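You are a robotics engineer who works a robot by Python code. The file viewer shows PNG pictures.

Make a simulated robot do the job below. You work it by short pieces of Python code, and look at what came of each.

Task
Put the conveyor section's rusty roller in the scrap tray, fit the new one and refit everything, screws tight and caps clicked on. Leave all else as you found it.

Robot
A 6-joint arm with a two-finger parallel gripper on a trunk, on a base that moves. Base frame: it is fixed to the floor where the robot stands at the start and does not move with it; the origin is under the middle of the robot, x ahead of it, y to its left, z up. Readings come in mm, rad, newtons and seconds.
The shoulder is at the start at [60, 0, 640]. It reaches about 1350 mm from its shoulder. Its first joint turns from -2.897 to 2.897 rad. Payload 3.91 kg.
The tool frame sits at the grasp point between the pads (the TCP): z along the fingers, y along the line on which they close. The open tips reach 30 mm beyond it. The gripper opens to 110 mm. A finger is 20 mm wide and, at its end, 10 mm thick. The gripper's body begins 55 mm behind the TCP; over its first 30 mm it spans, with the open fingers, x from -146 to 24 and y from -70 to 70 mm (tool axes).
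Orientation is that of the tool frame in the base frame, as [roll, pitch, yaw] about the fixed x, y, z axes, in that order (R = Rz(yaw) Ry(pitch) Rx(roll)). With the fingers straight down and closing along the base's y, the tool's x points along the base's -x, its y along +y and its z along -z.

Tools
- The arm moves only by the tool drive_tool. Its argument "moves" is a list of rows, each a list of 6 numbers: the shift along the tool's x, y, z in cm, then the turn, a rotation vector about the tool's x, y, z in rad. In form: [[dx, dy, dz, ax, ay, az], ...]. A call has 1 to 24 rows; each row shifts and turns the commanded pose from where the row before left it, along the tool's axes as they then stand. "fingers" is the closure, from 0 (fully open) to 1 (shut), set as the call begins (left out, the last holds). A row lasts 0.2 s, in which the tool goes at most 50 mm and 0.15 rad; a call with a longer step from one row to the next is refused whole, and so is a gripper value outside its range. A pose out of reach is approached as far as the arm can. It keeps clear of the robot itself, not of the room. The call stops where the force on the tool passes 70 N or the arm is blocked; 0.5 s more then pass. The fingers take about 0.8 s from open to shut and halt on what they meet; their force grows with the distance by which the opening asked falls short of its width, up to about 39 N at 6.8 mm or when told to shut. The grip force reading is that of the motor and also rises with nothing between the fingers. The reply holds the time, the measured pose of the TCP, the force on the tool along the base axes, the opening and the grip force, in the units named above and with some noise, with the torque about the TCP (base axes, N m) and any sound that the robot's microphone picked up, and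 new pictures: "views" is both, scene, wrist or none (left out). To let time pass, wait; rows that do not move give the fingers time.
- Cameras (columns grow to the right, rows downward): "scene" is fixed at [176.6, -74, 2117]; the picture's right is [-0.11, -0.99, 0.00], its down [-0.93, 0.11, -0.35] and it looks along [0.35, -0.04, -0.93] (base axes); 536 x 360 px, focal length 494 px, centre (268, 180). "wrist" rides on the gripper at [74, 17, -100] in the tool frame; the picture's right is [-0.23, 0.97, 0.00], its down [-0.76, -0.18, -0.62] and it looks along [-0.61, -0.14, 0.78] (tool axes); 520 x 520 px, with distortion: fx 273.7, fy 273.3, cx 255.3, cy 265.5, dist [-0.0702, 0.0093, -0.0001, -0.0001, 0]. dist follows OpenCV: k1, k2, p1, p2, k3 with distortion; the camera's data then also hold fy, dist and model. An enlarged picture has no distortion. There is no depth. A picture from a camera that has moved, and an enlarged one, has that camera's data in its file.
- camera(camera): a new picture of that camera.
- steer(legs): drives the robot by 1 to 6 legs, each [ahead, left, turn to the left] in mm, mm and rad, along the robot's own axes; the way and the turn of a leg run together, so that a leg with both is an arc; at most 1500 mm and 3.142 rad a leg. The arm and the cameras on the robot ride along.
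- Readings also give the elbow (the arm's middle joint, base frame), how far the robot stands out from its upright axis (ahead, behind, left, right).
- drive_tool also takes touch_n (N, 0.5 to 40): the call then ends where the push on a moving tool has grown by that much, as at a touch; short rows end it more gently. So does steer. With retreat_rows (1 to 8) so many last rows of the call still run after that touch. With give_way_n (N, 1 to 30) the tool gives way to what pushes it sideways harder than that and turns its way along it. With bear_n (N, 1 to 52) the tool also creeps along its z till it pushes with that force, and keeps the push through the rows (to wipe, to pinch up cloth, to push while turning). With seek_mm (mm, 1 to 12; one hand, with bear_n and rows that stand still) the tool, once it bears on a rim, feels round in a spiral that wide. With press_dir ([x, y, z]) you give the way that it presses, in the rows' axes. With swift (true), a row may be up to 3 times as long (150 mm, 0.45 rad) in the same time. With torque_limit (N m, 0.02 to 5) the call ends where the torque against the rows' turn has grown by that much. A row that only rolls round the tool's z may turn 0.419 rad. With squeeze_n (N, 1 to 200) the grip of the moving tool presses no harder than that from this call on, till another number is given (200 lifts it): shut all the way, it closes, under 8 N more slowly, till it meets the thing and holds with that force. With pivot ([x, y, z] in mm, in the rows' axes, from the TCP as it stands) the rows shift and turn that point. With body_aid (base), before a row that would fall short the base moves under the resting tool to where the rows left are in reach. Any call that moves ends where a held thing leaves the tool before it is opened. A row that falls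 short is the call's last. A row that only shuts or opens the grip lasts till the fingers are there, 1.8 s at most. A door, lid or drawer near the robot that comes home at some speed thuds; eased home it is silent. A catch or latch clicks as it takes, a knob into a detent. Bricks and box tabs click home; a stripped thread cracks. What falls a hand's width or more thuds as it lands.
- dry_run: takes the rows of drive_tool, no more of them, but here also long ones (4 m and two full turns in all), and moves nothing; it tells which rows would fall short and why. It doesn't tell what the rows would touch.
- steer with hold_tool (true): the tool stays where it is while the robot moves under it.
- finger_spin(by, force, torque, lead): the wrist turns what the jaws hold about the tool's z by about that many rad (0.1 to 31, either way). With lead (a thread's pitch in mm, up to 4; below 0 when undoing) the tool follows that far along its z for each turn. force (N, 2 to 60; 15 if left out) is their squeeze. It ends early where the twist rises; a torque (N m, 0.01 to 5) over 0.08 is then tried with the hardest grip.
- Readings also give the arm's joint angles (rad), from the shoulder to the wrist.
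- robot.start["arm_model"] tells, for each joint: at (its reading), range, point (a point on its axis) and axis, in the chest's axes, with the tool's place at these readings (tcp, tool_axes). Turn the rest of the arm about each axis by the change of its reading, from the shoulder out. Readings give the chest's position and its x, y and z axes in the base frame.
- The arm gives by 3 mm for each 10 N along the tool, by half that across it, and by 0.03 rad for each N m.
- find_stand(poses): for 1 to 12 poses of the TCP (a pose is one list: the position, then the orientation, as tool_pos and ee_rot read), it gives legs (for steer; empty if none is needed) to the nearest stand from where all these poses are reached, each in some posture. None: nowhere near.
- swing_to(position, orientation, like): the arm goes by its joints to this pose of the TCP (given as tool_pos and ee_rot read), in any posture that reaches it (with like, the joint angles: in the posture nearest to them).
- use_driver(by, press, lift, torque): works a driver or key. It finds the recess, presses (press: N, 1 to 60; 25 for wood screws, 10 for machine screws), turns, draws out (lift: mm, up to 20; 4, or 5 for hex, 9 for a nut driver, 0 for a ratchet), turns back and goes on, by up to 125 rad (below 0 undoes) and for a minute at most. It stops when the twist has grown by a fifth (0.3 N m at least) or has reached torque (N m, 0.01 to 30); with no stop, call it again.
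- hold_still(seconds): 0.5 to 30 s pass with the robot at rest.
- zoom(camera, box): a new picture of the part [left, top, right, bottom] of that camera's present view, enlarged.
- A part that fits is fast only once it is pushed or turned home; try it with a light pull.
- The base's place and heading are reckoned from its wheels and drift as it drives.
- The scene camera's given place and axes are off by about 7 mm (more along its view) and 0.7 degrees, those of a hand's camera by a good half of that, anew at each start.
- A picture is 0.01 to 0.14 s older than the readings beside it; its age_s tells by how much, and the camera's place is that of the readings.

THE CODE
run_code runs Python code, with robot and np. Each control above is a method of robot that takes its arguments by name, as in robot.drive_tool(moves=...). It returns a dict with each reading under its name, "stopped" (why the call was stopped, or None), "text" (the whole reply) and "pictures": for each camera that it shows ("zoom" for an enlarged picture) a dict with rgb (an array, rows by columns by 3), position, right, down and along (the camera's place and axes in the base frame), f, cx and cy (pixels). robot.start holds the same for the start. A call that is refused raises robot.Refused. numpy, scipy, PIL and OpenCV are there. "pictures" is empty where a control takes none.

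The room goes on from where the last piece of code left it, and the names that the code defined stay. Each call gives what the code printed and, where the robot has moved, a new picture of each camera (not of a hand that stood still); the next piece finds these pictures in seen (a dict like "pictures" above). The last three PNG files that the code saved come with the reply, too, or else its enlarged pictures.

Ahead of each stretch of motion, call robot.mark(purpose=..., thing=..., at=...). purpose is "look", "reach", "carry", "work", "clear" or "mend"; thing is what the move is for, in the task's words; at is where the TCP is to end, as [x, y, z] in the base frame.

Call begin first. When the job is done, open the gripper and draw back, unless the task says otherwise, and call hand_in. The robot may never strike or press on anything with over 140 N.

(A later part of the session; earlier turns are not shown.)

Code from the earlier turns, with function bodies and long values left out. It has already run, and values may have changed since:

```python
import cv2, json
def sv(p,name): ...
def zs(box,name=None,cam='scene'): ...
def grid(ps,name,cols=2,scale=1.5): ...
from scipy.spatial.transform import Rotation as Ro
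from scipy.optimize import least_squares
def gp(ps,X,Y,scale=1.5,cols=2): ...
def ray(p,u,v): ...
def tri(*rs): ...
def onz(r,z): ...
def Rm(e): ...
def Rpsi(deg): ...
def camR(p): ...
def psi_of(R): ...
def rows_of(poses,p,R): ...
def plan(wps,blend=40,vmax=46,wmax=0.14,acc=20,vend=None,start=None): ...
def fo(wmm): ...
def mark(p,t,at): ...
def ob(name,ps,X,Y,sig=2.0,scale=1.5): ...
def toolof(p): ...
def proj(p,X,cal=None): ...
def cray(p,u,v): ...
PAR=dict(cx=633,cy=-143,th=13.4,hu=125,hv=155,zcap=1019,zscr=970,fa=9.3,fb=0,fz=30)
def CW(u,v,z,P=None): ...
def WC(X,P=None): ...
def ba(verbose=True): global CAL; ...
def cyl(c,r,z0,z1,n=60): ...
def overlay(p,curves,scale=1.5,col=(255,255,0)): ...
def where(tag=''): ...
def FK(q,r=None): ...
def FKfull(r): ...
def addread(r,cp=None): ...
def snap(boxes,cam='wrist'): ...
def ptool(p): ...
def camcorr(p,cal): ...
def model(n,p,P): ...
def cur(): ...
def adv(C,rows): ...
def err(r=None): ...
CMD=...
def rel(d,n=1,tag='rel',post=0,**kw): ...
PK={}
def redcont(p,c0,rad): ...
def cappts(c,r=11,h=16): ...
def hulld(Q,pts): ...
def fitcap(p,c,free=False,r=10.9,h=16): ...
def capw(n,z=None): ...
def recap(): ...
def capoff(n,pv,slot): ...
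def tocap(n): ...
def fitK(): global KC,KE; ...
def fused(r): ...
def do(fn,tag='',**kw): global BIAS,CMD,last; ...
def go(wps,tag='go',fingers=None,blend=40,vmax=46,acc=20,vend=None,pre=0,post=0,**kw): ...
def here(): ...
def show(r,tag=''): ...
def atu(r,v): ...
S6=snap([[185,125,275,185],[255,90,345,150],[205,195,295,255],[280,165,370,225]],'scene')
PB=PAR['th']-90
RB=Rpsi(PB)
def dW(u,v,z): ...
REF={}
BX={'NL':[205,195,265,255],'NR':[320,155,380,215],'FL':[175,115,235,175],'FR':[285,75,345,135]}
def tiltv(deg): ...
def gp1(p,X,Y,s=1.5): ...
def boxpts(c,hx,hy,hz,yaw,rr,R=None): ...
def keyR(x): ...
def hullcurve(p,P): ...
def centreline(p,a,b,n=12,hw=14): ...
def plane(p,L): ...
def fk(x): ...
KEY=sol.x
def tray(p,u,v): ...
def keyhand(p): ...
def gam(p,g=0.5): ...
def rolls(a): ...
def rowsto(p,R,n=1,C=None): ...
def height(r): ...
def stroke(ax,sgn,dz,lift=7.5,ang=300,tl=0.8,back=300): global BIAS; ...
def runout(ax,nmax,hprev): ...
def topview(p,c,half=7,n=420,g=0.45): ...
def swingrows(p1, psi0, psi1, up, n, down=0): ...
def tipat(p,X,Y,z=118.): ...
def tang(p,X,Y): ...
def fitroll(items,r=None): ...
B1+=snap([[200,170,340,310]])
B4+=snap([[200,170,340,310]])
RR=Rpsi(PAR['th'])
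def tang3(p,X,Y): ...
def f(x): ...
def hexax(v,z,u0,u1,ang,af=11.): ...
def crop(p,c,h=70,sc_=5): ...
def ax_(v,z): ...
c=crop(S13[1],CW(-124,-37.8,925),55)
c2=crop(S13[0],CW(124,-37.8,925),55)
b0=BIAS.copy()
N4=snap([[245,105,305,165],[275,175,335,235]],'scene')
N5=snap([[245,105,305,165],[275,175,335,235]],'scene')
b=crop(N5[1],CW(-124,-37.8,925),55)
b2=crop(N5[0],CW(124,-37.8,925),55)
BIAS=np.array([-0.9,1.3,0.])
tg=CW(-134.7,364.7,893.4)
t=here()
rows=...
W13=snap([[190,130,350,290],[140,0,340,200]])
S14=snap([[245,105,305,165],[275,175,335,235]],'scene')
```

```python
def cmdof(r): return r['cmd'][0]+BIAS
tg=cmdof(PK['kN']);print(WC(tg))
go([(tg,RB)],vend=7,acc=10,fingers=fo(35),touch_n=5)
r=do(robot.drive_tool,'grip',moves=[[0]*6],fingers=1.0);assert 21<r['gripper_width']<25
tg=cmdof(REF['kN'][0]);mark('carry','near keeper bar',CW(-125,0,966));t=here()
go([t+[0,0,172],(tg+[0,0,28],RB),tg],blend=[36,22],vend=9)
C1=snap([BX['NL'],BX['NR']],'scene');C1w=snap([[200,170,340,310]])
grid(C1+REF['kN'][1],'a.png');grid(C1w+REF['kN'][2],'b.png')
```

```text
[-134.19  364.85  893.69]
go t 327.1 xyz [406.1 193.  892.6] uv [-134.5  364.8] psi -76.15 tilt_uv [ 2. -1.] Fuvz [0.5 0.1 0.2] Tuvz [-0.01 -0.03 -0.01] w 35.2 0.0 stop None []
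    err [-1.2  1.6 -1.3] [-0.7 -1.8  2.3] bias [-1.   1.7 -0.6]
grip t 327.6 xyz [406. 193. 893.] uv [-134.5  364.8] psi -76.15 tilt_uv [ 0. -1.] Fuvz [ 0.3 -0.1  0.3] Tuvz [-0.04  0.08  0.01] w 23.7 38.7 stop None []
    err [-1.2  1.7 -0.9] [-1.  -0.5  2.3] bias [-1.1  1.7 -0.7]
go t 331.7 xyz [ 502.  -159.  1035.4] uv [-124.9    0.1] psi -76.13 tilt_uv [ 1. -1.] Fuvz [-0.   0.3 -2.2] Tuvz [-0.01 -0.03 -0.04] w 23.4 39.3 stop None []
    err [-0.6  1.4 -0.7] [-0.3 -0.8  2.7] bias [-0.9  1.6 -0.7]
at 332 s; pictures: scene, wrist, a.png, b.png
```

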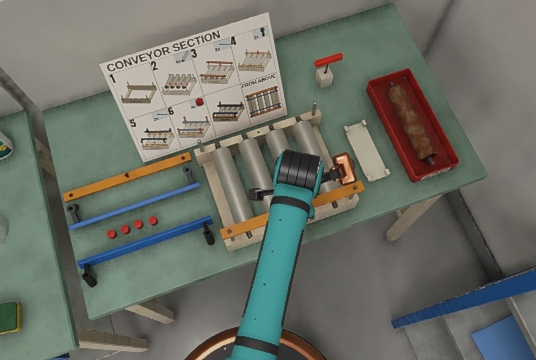

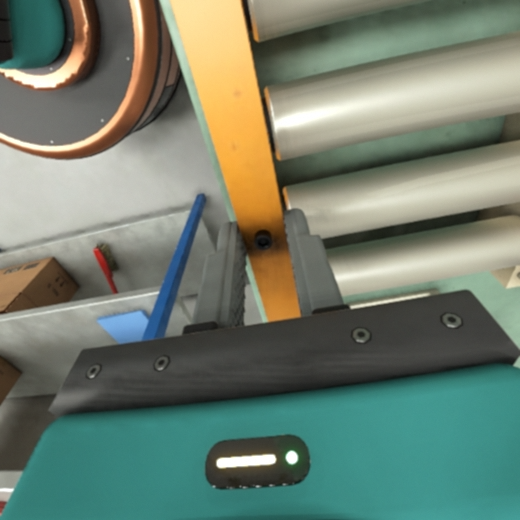

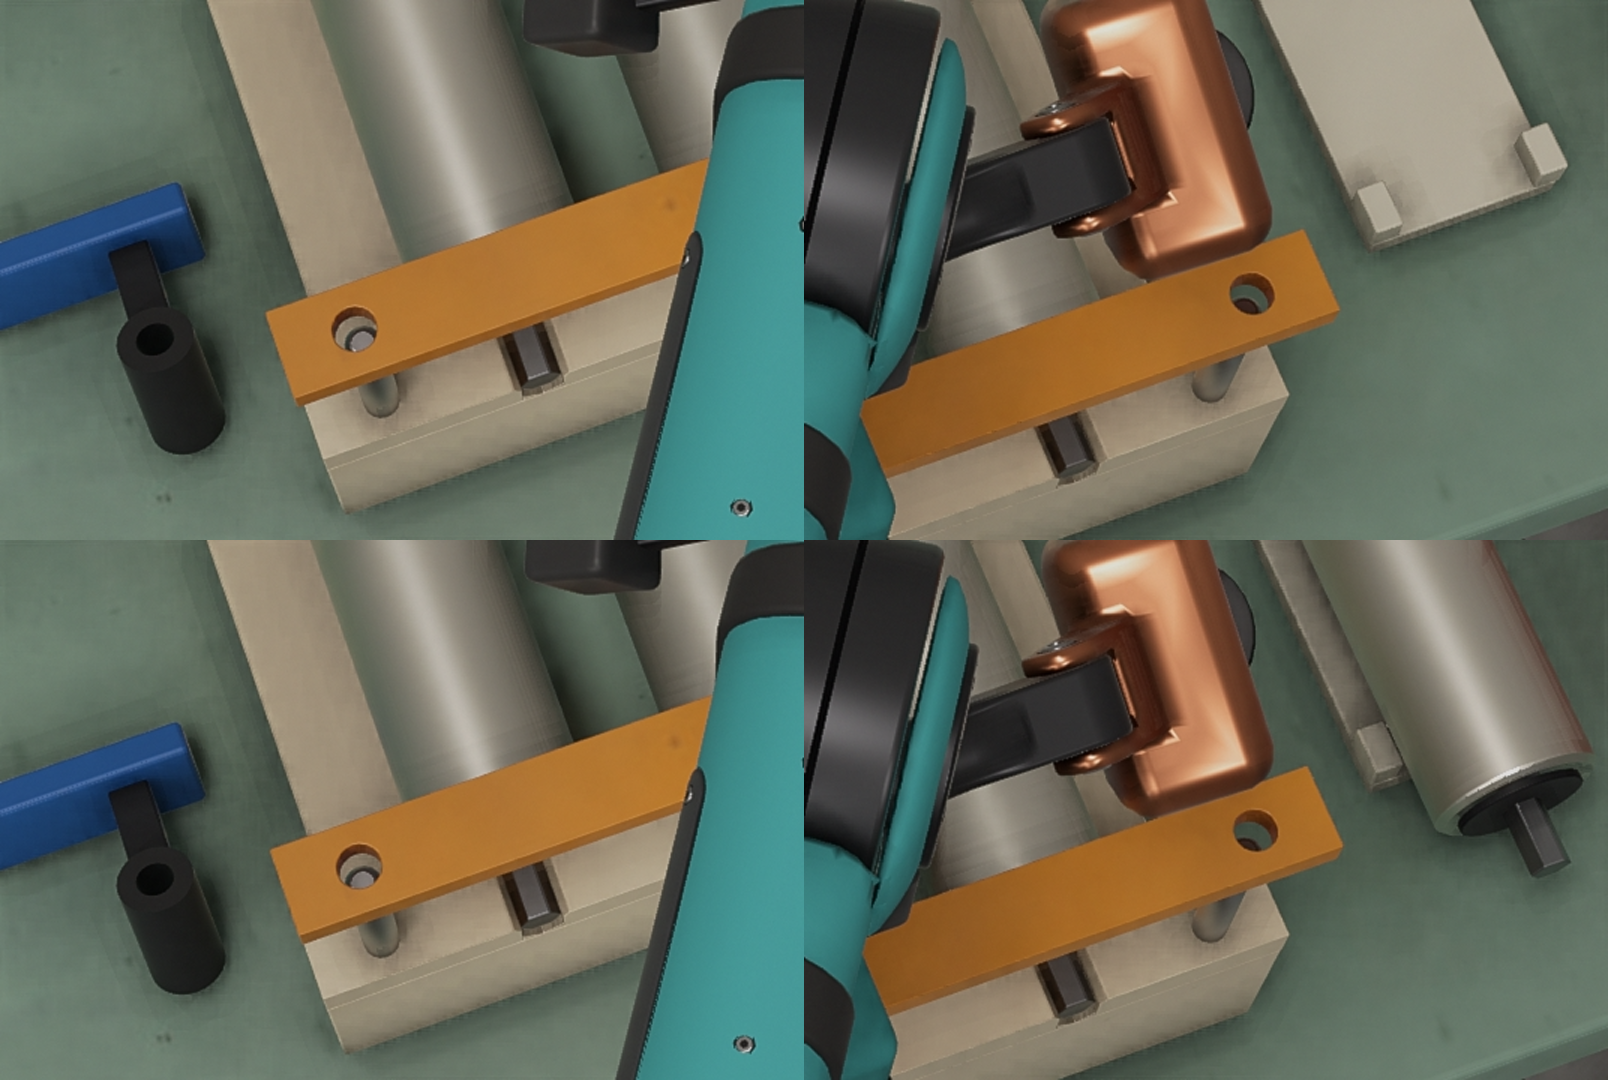

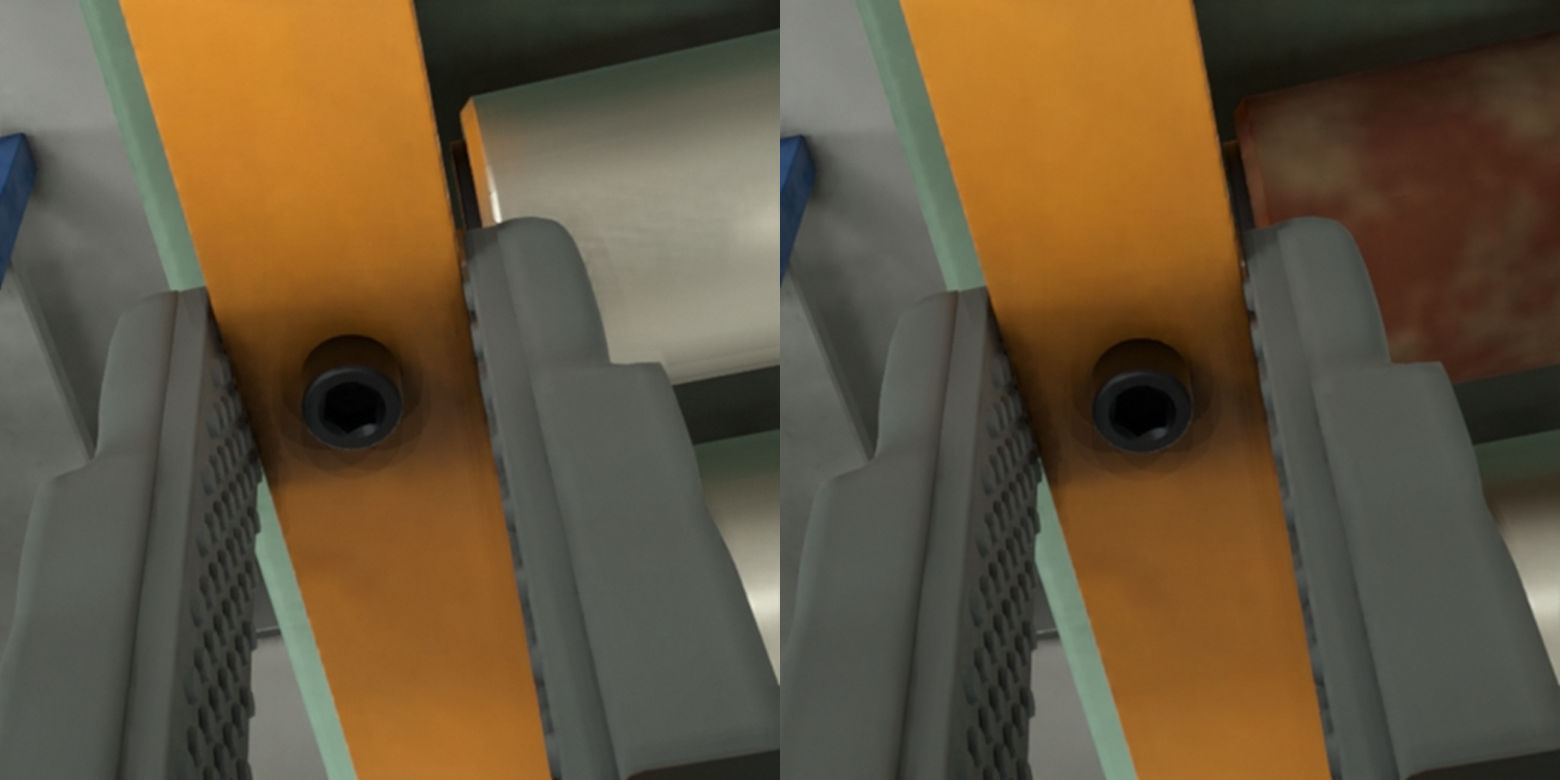

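```python
def sxy(p,X,Y,z): return WC(onz(cray(*gp1(p,X,Y)),z))[:2]
zt=943+cur()[0][2]-966.2
hl=sxy(C1[0],354,329,zt);hr=sxy(C1[1],1252-804,294,zt)
rl=sxy(REF['kN'][1][0],359,326,zt);rr_=sxy(REF['kN'][1][1],1255-804,291,zt)
pl=sxy(S6[2],229,883-540,PAR['zpst']);pr=sxy(S6[3],1469-804,761-540,PAR['zpst'])
print('now',hl,hr,'ref',rl,rr_,'posts',pl,pr)
```

```text
now [-125.16  156.13] [-125.55 -154.57] ref [-124.85  154.7 ] [-125.06 -155.64] posts [-125.19  155.17] [-124.91 -155.89]
at 332 s; pictures: none, as the robot has not moved
```

```python
b0=BIAS.copy()
rows=rowsto(here()+dW(0.3,-1.1,-3.5),CMD[1])+[[0,0,0.3,0,0,0]]*4+[[0,0,0.5,0,0,0]]*9+[[0,0,0.25,0,0,0]]*6
r=do(robot.drive_tool,'lower',moves=rows,touch_n=6);BIAS=b0
C2=snap([BX['NL'],BX['NR']],'scene');C2w=snap([[200,170,340,310]])
grid(C2w+B4[:1]+C2,'a.png',scale=1.4)
```

```text
lower t 336.3 xyz [ 503.2 -159.7  965.8] uv [-123.9   -0.9] psi -76.13 tilt_uv [ 1. -1.] Fuvz [ 0.4  0.3 -2.3] Tuvz [-0.01 -0.04  0.03] w 23.4 39.2 stop stopped in row 20: the force on the tool changed by as much as was asked []
    err [ 0.1  1.7 -0.7] [-0.7 -1.5  2.6] bias [-0.9  1.6 -0.7]
at 336 s; pictures: scene, wrist, a.png
```

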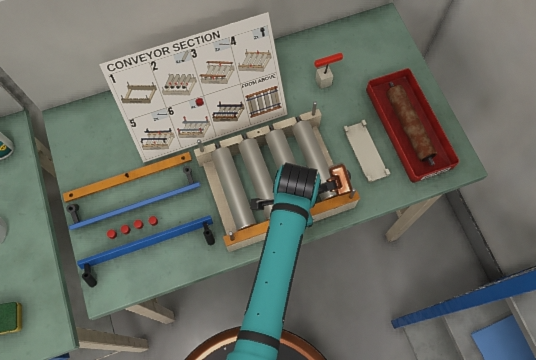

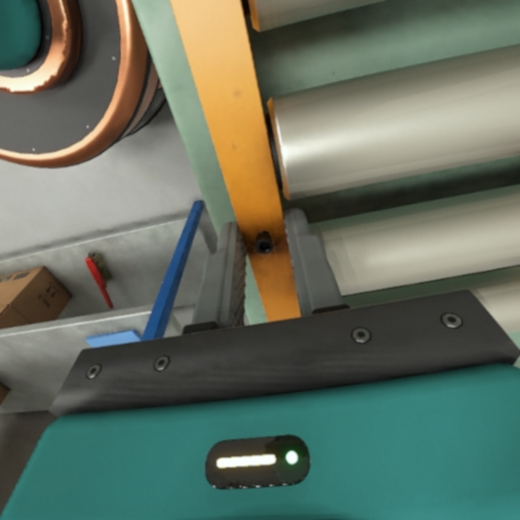

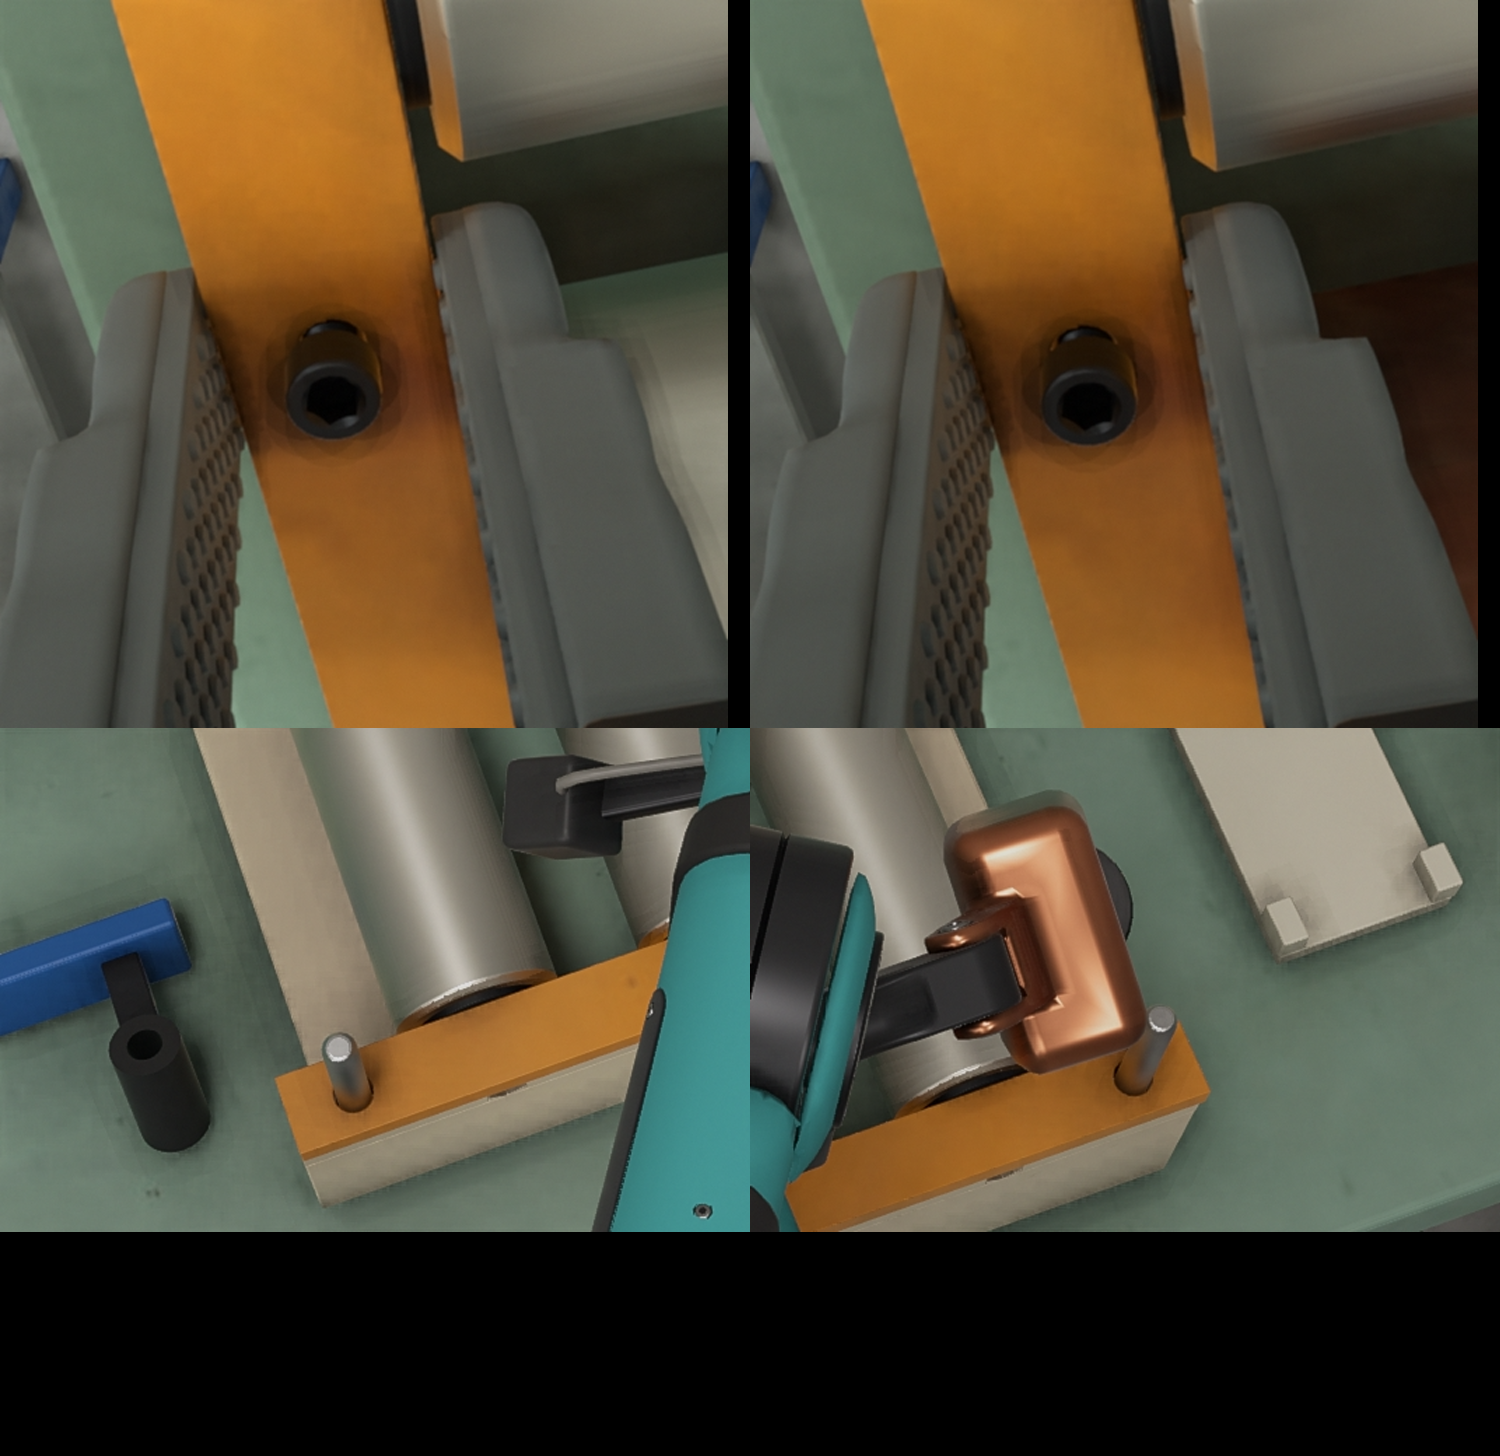

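```python
mark('clear','near keeper bar',here()+[0,0,80])
do(robot.drive_tool,'open',moves=[[0]*6],fingers=fo(35))
C3w=snap([[200,170,340,310]])
BIAS=np.array([-1.0,1.5,0.3])
tg=cmdof(PK['kF'])+[0,0,0.8];mark('reach','far keeper bar',tg);t=here()
go([t+[0,0,88],CW(110,330,1052),tg+[0,0,70],tg+[0,0,12]],blend=[40,60,30],vend=12)
r=go([tg],vend=6,acc=8,touch_n=5)
C4w=snap([[200,170,340,310]])
r=do(robot.drive_tool,'grip',moves=[[0]*6],fingers=1.0);assert 21<r['gripper_width']<25
C4w+=snap([[200,170,340,310]])
tg=cmdof(REF['kF'][0]);mark('carry','far keeper bar',CW(125,0,966));t=here()
go([t+[0,0,172],(tg+[0,0,28],RB),tg],blend=[36,22],vend=9)
C5=snap([BX['FL'],BX['FR']],'scene');C5w=snap([[200,170,340,310]])
grid(C5+REF['kF'][1],'a.png');grid(C3w+C4w[:1]+C5w+REF['kF'][2],'b.png',scale=1.2)
```

```text
open t 336.8 xyz [ 502.6 -159.2  965.7] uv [-124.3   -0.2] psi -76.14 tilt_uv [-0.  0.] Fuvz [-0.3  0.  -0.7] Tuvz [-0.04  0.02 -0.03] w 34.8 0.0 stop None []
    err [-0.4  2.2 -0.8] [-0.   0.4  2.4] bias [-0.7  1.8 -0.7]
go t 341.6 xyz [686.  260.8 904.6] uv [153.5 364.2] psi -76.10 tilt_uv [ 0. -3.] Fuvz [ 0.1 -0.3  0.2] Tuvz [-0.    0.03 -0.02] w 34.8 0.1 stop None []
    err [0.5 1.7 0.3] [-2.8 -1.   3.1] bias [-0.5  1.6  0.3]
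go t 342.9 xyz [684.  260.7 891.9] uv [151.5 364.6] psi -76.15 tilt_uv [ 0. -2.] Fuvz [-0.3 -1.1 -0.1] Tuvz [0.01 0.05 0.01] w 34.8 0.1 stop None []
    err [-0.9  1.6 -0.4] [-1.9 -0.6  2.2] bias [-0.6  1.6  0.1]
grip t 343.4 xyz [683.3 260.9 891.4] uv [151. 365.] psi -76.18 tilt_uv [ 5. -3.] Fuvz [ 0.4 -0.2  0.3] Tuvz [0.05 0.08 0.05] w 24.0 38.6 stop None []
    err [-1.6  1.8 -0.8] [-1.5 -5.9  1.7] bias [-1.   1.7 -0.2]
go t 347.8 xyz [ 745.5  -98.9 1034.9] uv [125.9   0.8] psi -76.21 tilt_uv [ 3. -3.] Fuvz [ 1.  -0.4 -2.5] Tuvz [ 0.01 -0.05 -0.01] w 24.0 39.0 stop None []
    err [-0.5  2.2  0.3] [-2.4 -3.6  1.3] bias [-0.8  1.8 -0. ]
at 348 s; pictures: scene, wrist, a.png, b.png
```

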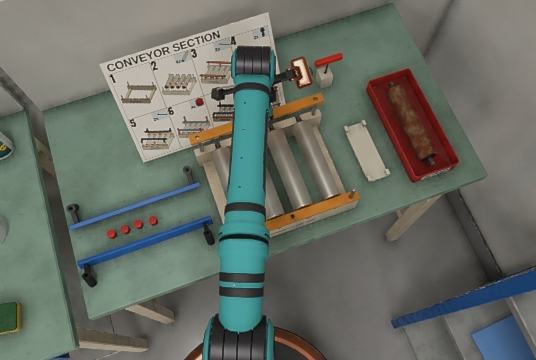

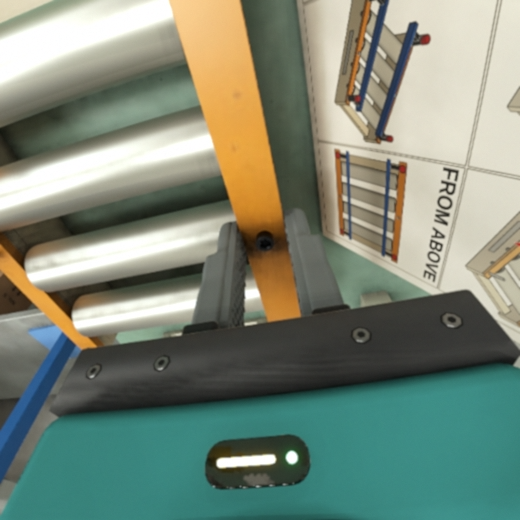

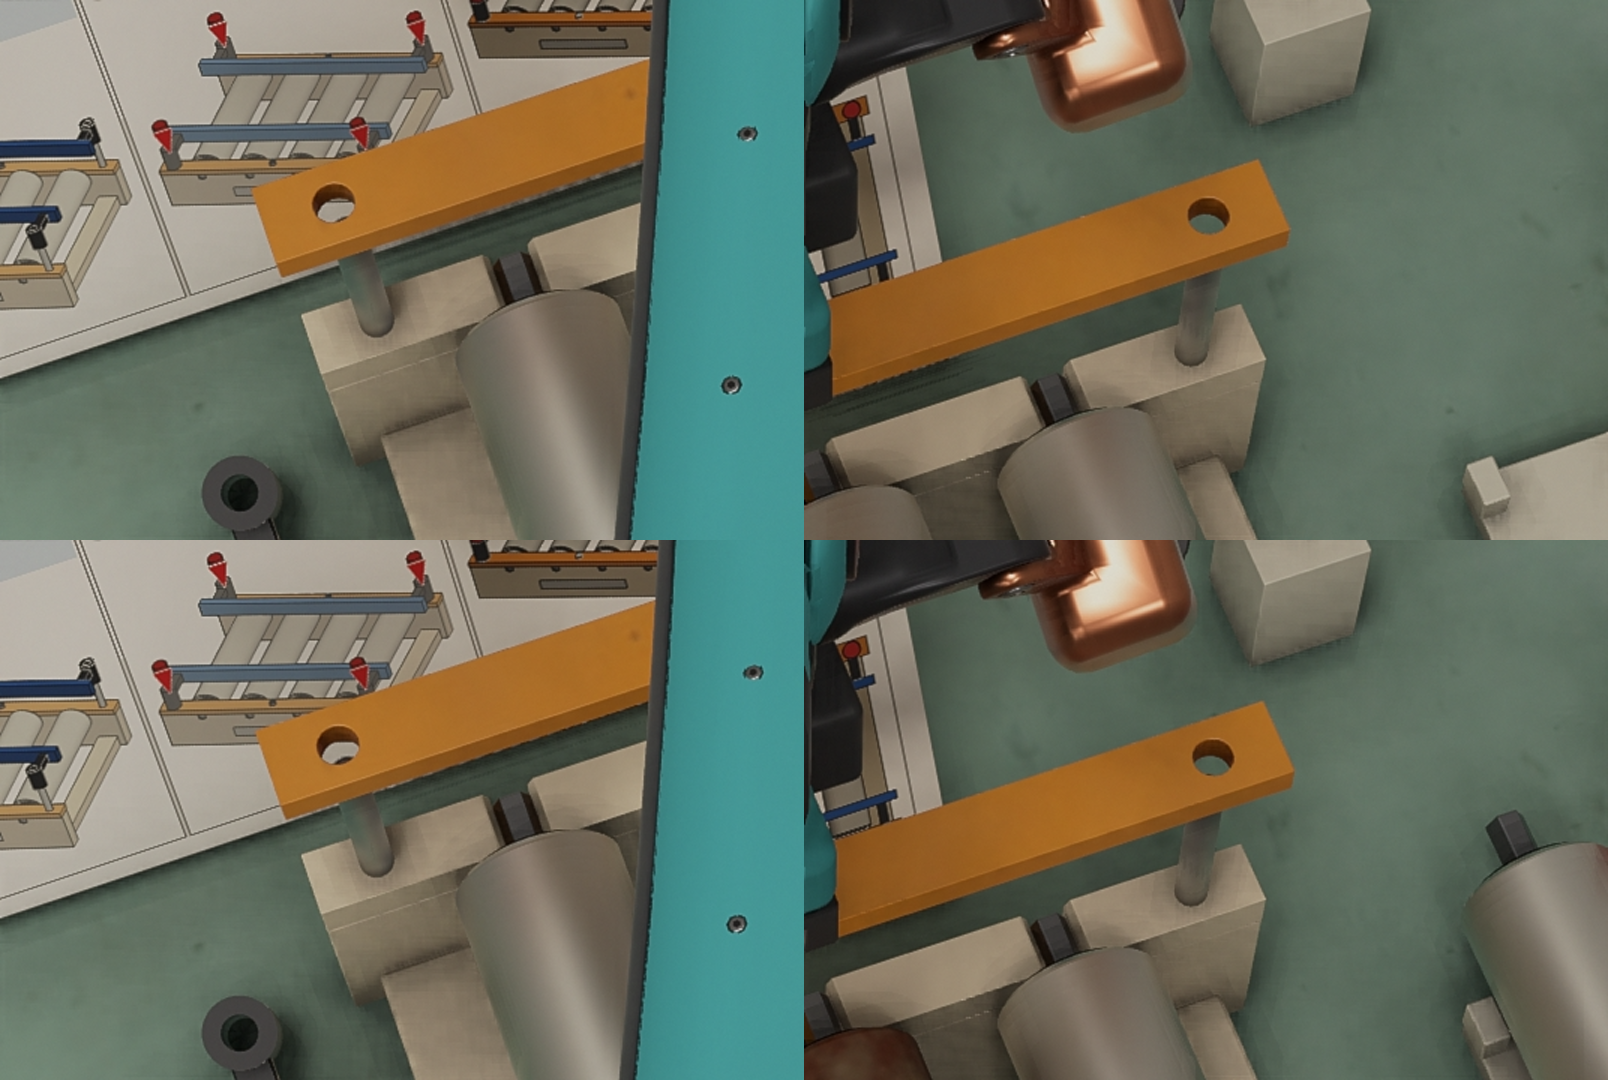

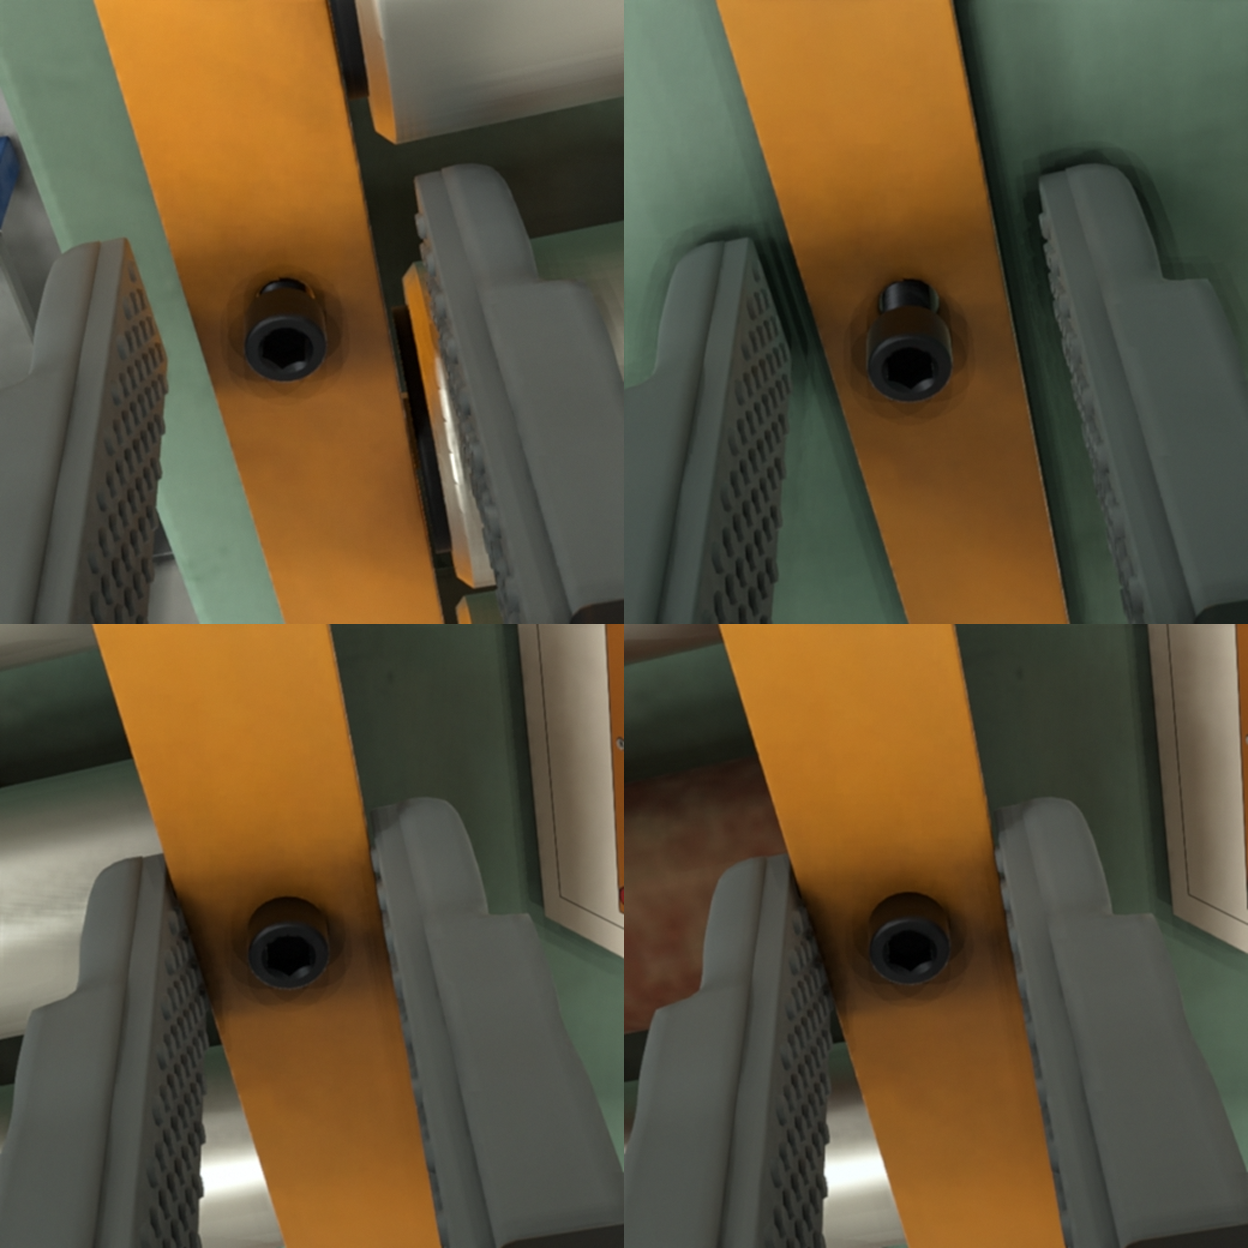

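```python
zt=943+cur()[0][2]-964.9
hl=sxy(C5[0],333,203,zt);hr=sxy(C5[1],1208-804,216,zt)
rl=sxy(REF['kF'][1][0],338,206,zt);rr_=sxy(REF['kF'][1][1],1212-804,218,zt)
pl=sxy(S6[0],123,142,PAR['zpst']);pr=sxy(S6[1],1342-804,116,PAR['zpst'])
print('now',hl,hr,'ref',rl,rr_,'posts',pl,pr)
dl=((rl+rr_)*0.6+(pl+pr)*0.4-(hl+hr))/2;print(dl);assert np.abs(dl).max()<2
b0=BIAS.copy()
rows=rowsto(here()+dW(dl[0],dl[1],-3.5),CMD[1])+[[0,0,0.3,0,0,0]]*4+[[0,0,0.5,0,0,0]]*9+[[0,0,0.25,0,0,0]]*7
r=do(robot.drive_tool,'lower',moves=rows,touch_n=6);BIAS=b0
C6=snap([BX['FL'],BX['FR']],'scene');C6w=snap([[200,170,340,310]])
grid(C6w+B1[:1]+C6,'a.png',scale=1.4)
```

```text
now [126.   156.19] [ 126.14 -154.19] ref [124.67 155.17] [ 125.17 -155.01] posts [125.1  155.27] [ 124.48 -155.02]
[-1.2 -0.9]
lower t 352.2 xyz [ 744.2 -100.1  964.8] uv [124.4  -0.2] psi -76.21 tilt_uv [ 2. -3.] Fuvz [-0.1  0.4 -0.7] Tuvz [-0.02  0.01 -0.02] w 24.0 38.7 stop stopped in row 20: the force on the tool changed by as much as was asked []
    err [-0.7  2.1 -0. ] [-2.6 -3.2  1.2] bias [-0.8  1.8 -0. ]
at 352 s; pictures: scene, wrist, a.png
```

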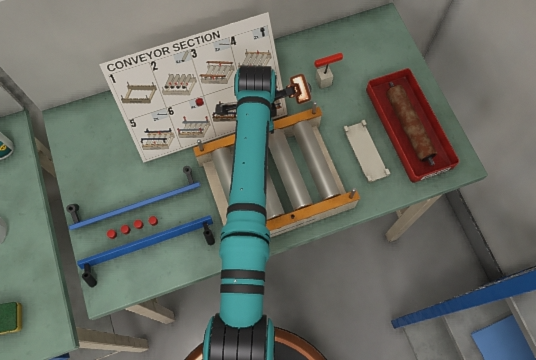

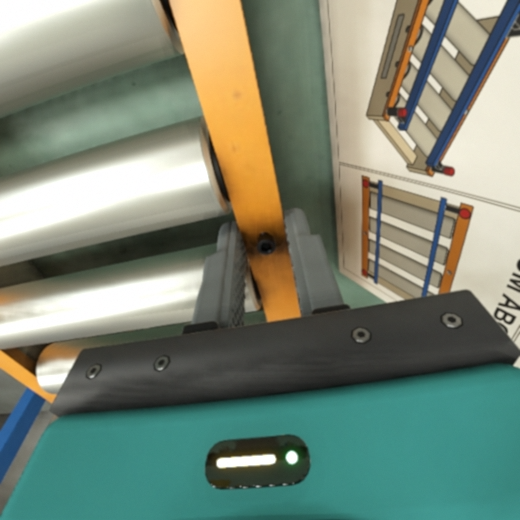

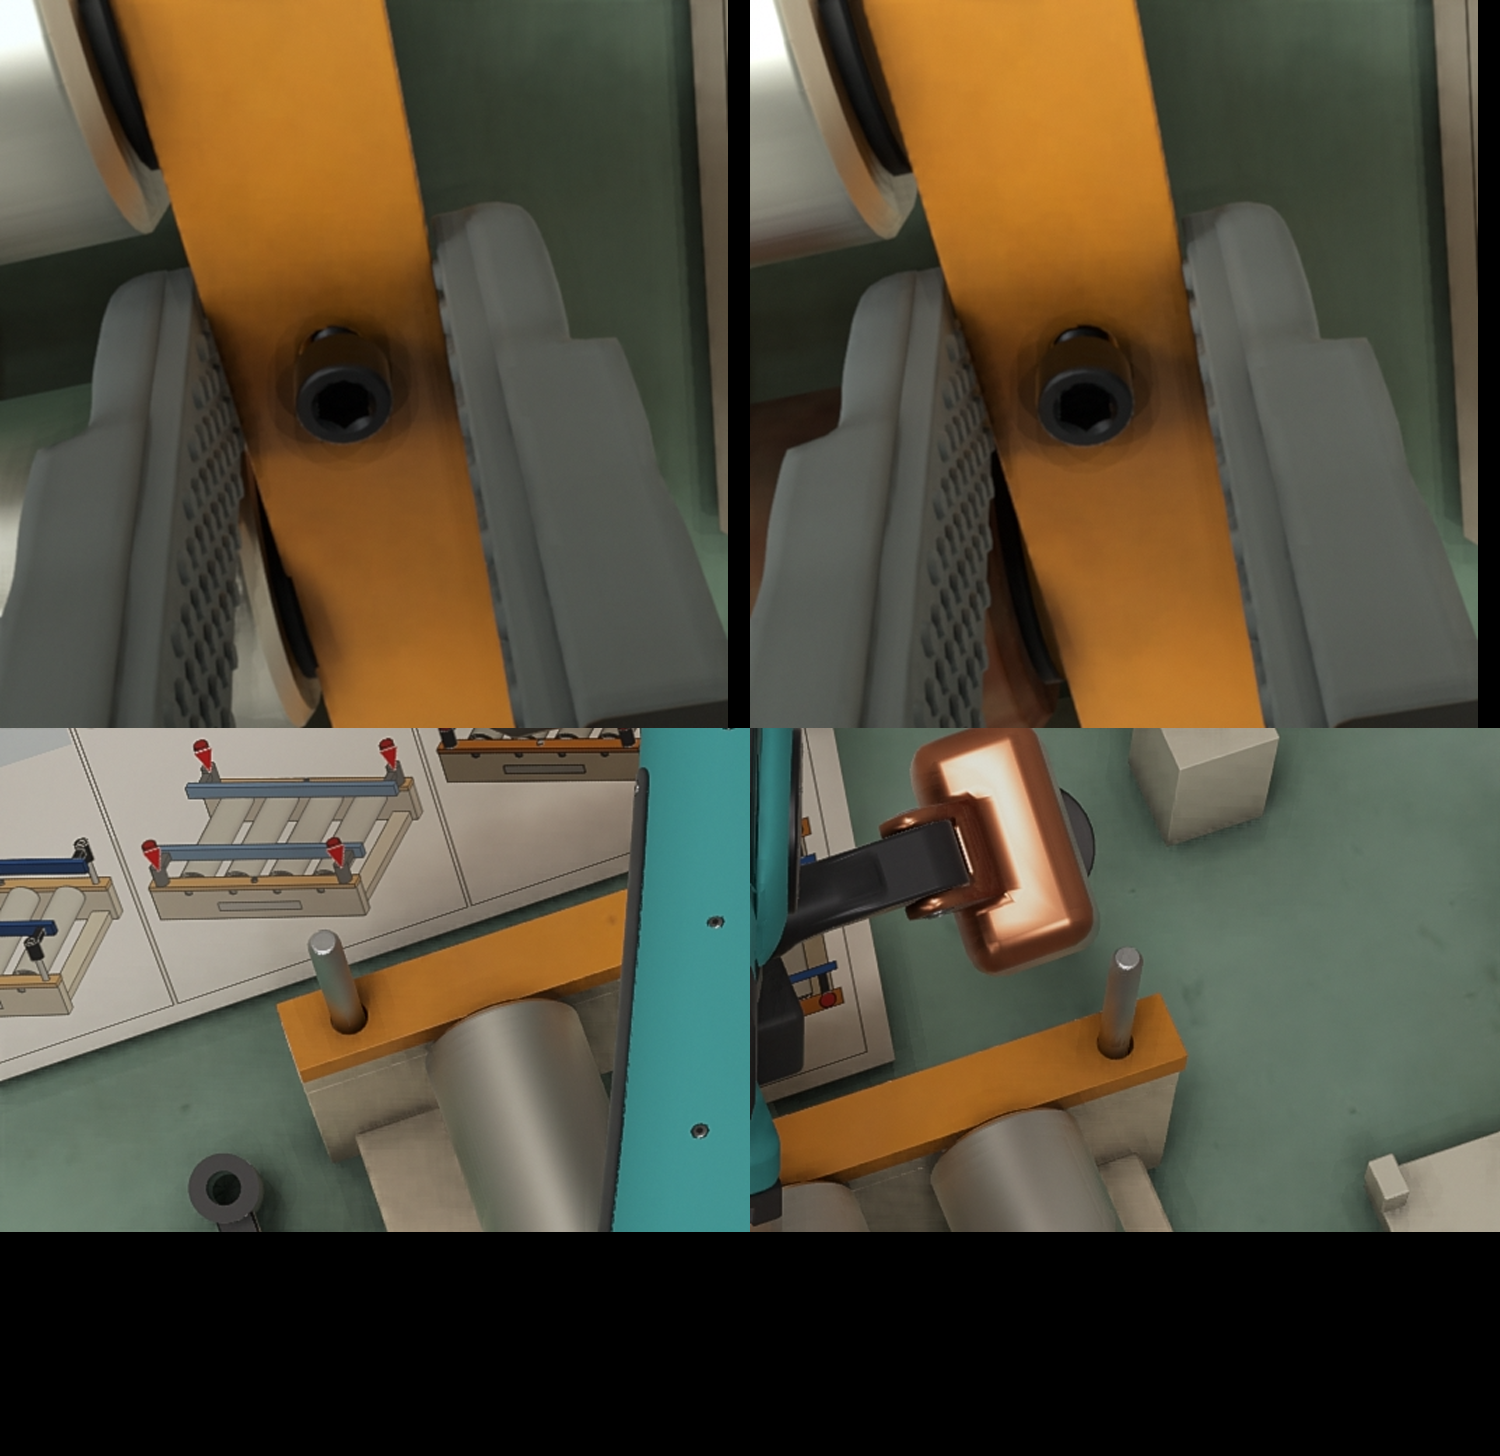

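```python
mark('clear','far keeper bar',here()+[0,0,80])
do(robot.drive_tool,'open',moves=[[0]*6],fingers=fo(35))
C7w=snap([[240,220,290,270]]);KS2=snap([[295,42,355,98]],'scene');SN2=snap([[280,205,310,225]],'scene')
BIAS=np.array([-1.0,1.6,1.0])
tg=CW(242.5,-242,1034);mark('reach','hex key',CW(242.5,-242,980));t=here()
go([t+[0,0,85],(tg+[0,0,22],RB),tg],blend=[45,18],vend=12)
K20=snap([[195,130,335,310]])
KV2=[(KS2[0],redcont(KS2[0],np.array([290,115]),400)),(K20[0],redcont(K20[0],np.array([240,200]),300))]
L3=centreline(KS2[0],gp1(KS2[0],409,277)[1:],gp1(KS2[0],424,224)[1:],n=7,hw=11);print(L3.T)
def fk2(y):
    x=np.r_[y[:3],KEY[3:6],y[3],KEY[7],y[4:6]];c=CW(*x[:3]);R=keyR(x);P=boxpts(c,*x[3:8],R=R)
    r=[np.arcsinh(hulld(proj(p,P),cc)+0.5)/np.sqrt(len(cc)/12) for p,cc in KV2]
    a,b=proj(KS2[0],np.array([c,c-R[:,2]*70]));d=(b-a)/np.linalg.norm(b-a)
    r.append([(d[0]*(v-a[1])-d[1]*(u-a[0]))*1.5 for u,v,w_ in L3 if w_>11.5])
    r.append((WC(c-R[:,2]*66.4)[:2]-[244.6,-240])/1.2)
    return np.concatenate(r)
y=least_squares(fk2,[242,-242,977,0.1,1,-10],diff_step=1e-4,x_scale='jac').x;print(y)
x=np.r_[y[:3],KEY[3:6],y[3],KEY[7],y[4:6]];ck=CW(*x[:3]);Rk=keyR(x);P=boxpts(ck,*x[3:8],R=Rk);print(WC(ck-Rk[:,2]*66.4),WC(ck-Rk[:,2]*114))
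cF2=onz(cray(*gp1(C7w[0],390,390)),952.6)
grid([overlay(p,[hullcurve(p,P),[ck,ck-Rk[:,2]*66]]) for p,_ in KV2]+[cv2.resize(gam(p)['rgb'],None,fx=1.5,fy=1.5) for p in C7w+SN2],'a.png',scale=1)
```

```text
open t 352.9 xyz [ 744.3 -100.1  964.9] uv [124.5  -0.2] psi -76.23 tilt_uv [ 3. -3.] Fuvz [-0.2  0.3 -0.9] Tuvz [-0.02  0.01  0.  ] w 34.3 0.0 stop None []
    err [-0.6  2.1  0.1] [-2.6 -3.5  0.8] bias [-0.7  1.9  0. ]
go t 356.1 xyz [ 917.  -306.6 1032.6] uv [ 243.3 -241.7] psi -76.23 tilt_uv [ 3. -3.] Fuvz [-0.1 -0.7 -0.5] Tuvz [-0.03  0.01  0.06] w 34.3 0.1 stop None []
    err [-0.3  2.1 -0.4] [-2.4 -4.1  0.8] bias [-0.8  1.8  0.5]
[[273.1  274.53 277.28 278.7  280.37 281.8  283.46]
 [184.67 178.71 173.13 167.17 161.28 155.33 149.44]
 [ 10.25  10.25  12.5   12.5   12.5   13.    12.5 ]]
[ 242.15 -242.23  976.07    0.2    18.91  -20.54]
[ 243.51 -240.97  909.69] [ 244.49 -240.07  862.11]
at 356 s; pictures: scene, wrist, a.png
```

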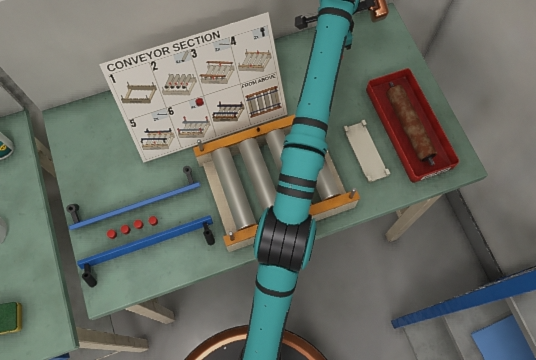

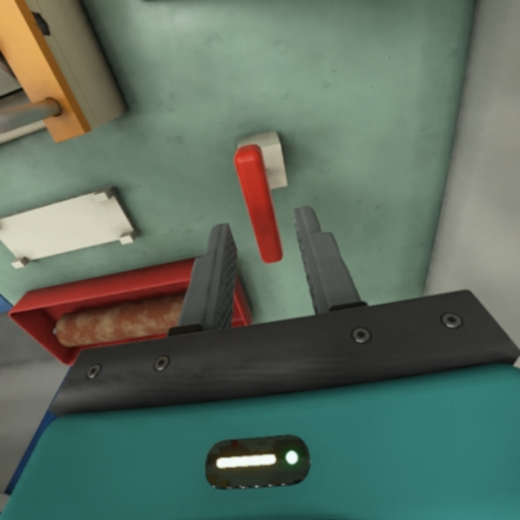

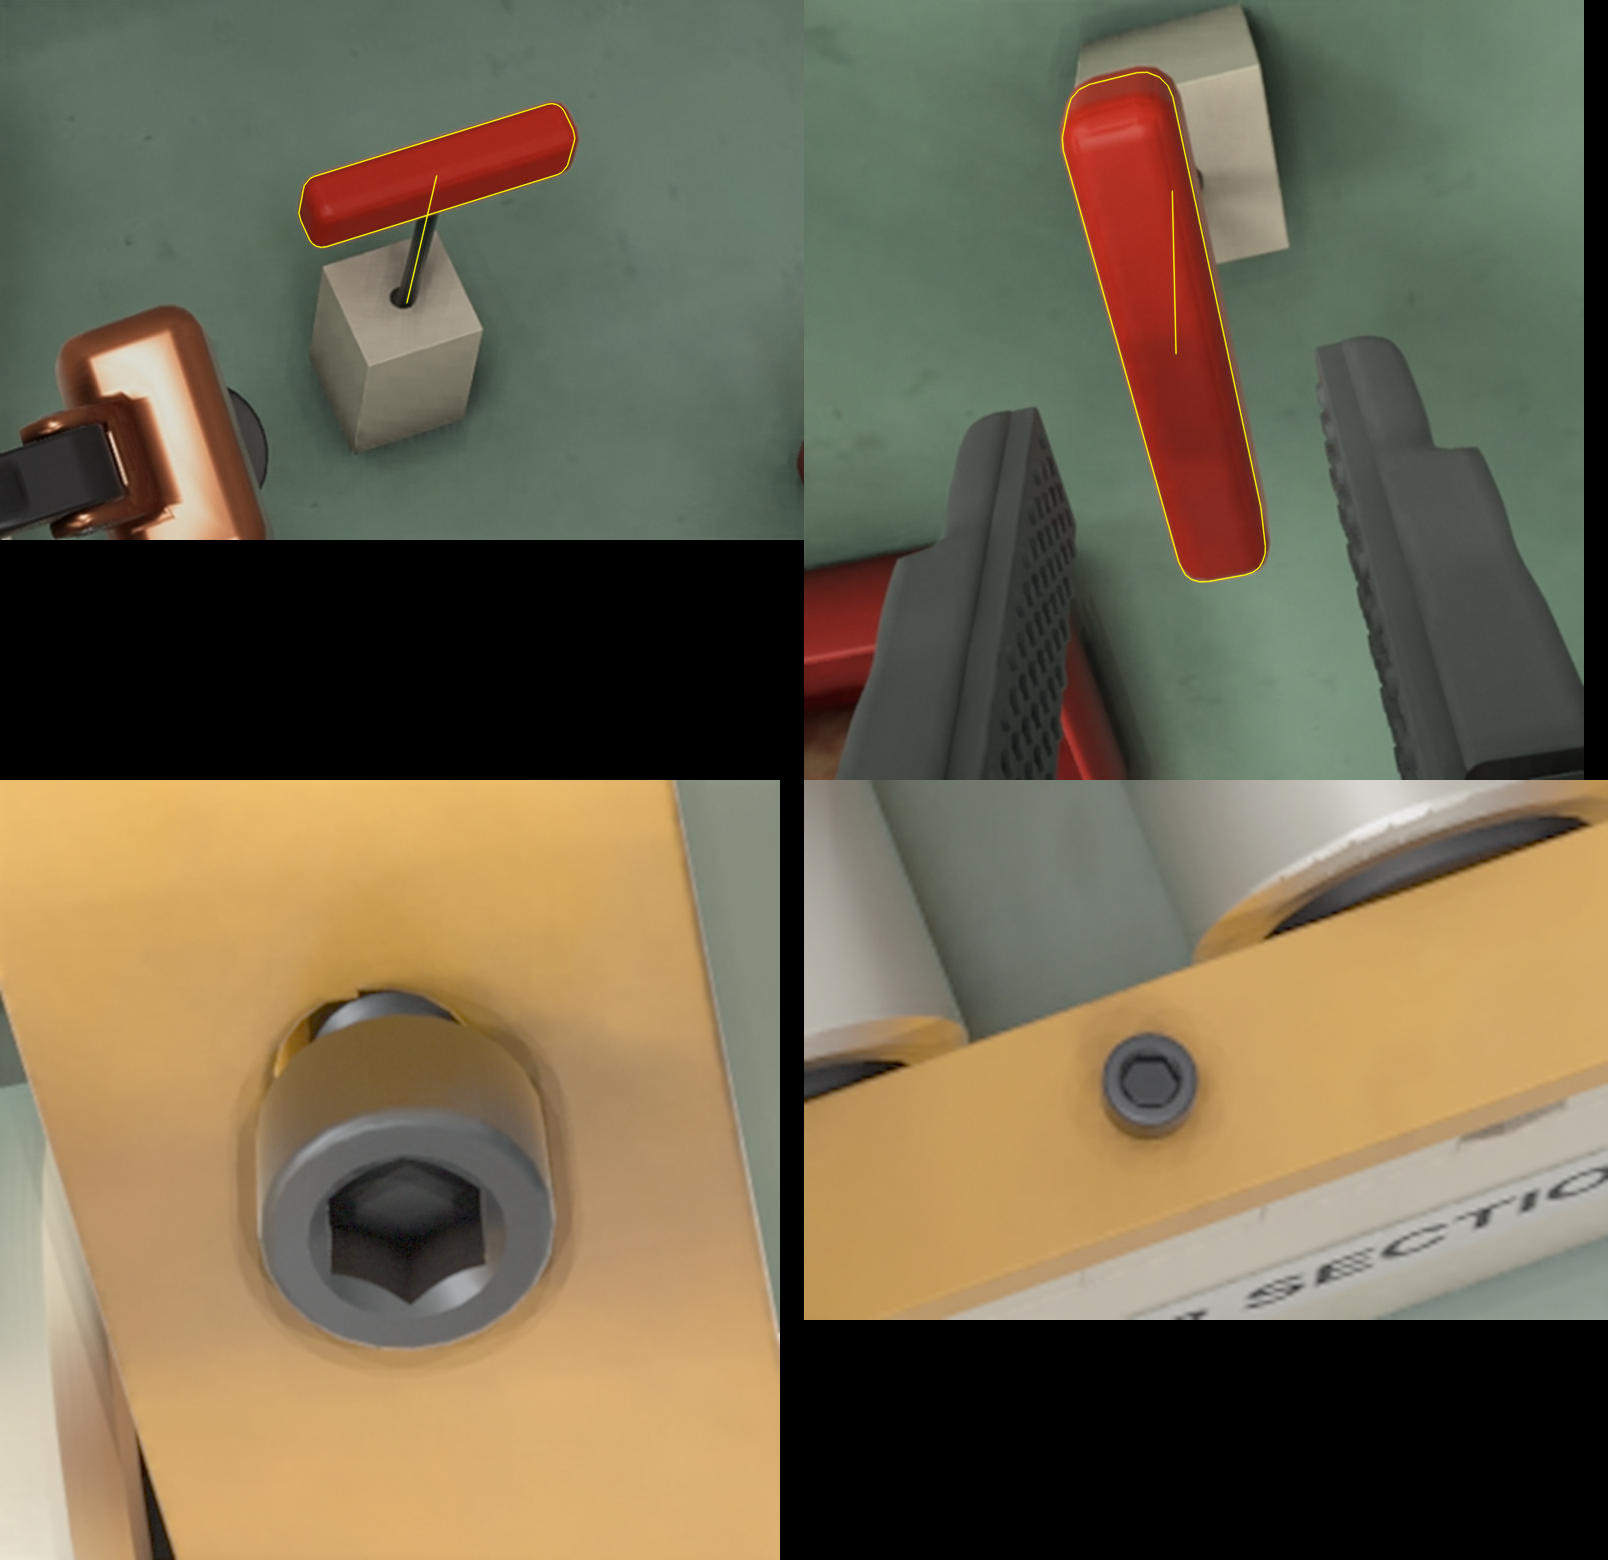

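```python
RK=Ro.from_rotvec(dW(0.021,-0.018,0)).as_matrix()@RB
tg=CW(242.1,-242.2,979.7)
go([(tg,RK)],vend=8,acc=14)
r=do(robot.drive_tool,'grip',moves=[[0]*6],fingers=1.0);assert 13<r['gripper_width']<17
mark('carry','hex key',CW(125,0,1078))
rows=rowsto(CW(244.5,-240,here()[2]+10),RB,2);rows+=[[0,0,-0.5,0,0,0]]*10
r=do(robot.drive_tool,'lift',moves=rows,touch_n=12)
K21=snap([[247,155,282,190],[195,130,335,310]]);print(keyhand(K21[1]))
cF2=onz(cray(*gp1(C7w[0],406,1233-780)),952.6);cN2=onz(cray(*gp1(SN2[0],1150-804,1081-780)),952.6);print(WC(cF2),WC(cN2))
grid([gam(K21[0],0.7),topview(C7w[0],cF2),topview(SN2[0],cN2),topview(C3w[0],onz(cray(*gp1(C3w[0],285,346,1.2)),952.6))],'a.png')
```

```text
go t 357.5 xyz [ 916.2 -306.4  980.4] uv [ 242.6 -241.4] psi -76.20 tilt_uv [20. 23.] Fuvz [-0.2  0.  -0.3] Tuvz [-0.02 -0.   -0.02] w 34.3 0.0 stop None []
    err [-0.5  2.7  1.2] [ 2.4 -1.1  1.2] bias [-0.7  2.1  0.8]
grip t 358.1 xyz [ 915.3 -307.   980.5] uv [ 241.6 -241.8] psi -76.24 tilt_uv [26. 21.] Fuvz [0.5 0.2 0.3] Tuvz [-0.   -0.01 -0.02] w 15.0 39.1 stop None []
    err [-1.4  2.1  1.3] [ 1.8 -7.4  0.3] bias [-0.9  2.1  0.9]
lift t 361.0 xyz [ 918.2 -305.4 1039.6] uv [ 244.7 -240.9] psi -76.23 tilt_uv [6. 2.] Fuvz [-0.2 -0.6 -0.8] Tuvz [ 0.01 -0.   -0.02] w 15.0 39.4 stop None []
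    err [-0.5  1.3  0.4] [ 3.1 -5.7  0.8] bias [-0.8  1.8  0.8]
[ 0.43 -0.41  2.39 -1.54  6.18]
[124.88  -0.72 952.6 ] [-125.36   -0.08  952.6 ]
at 361 s; pictures: scene, wrist, a.png
```

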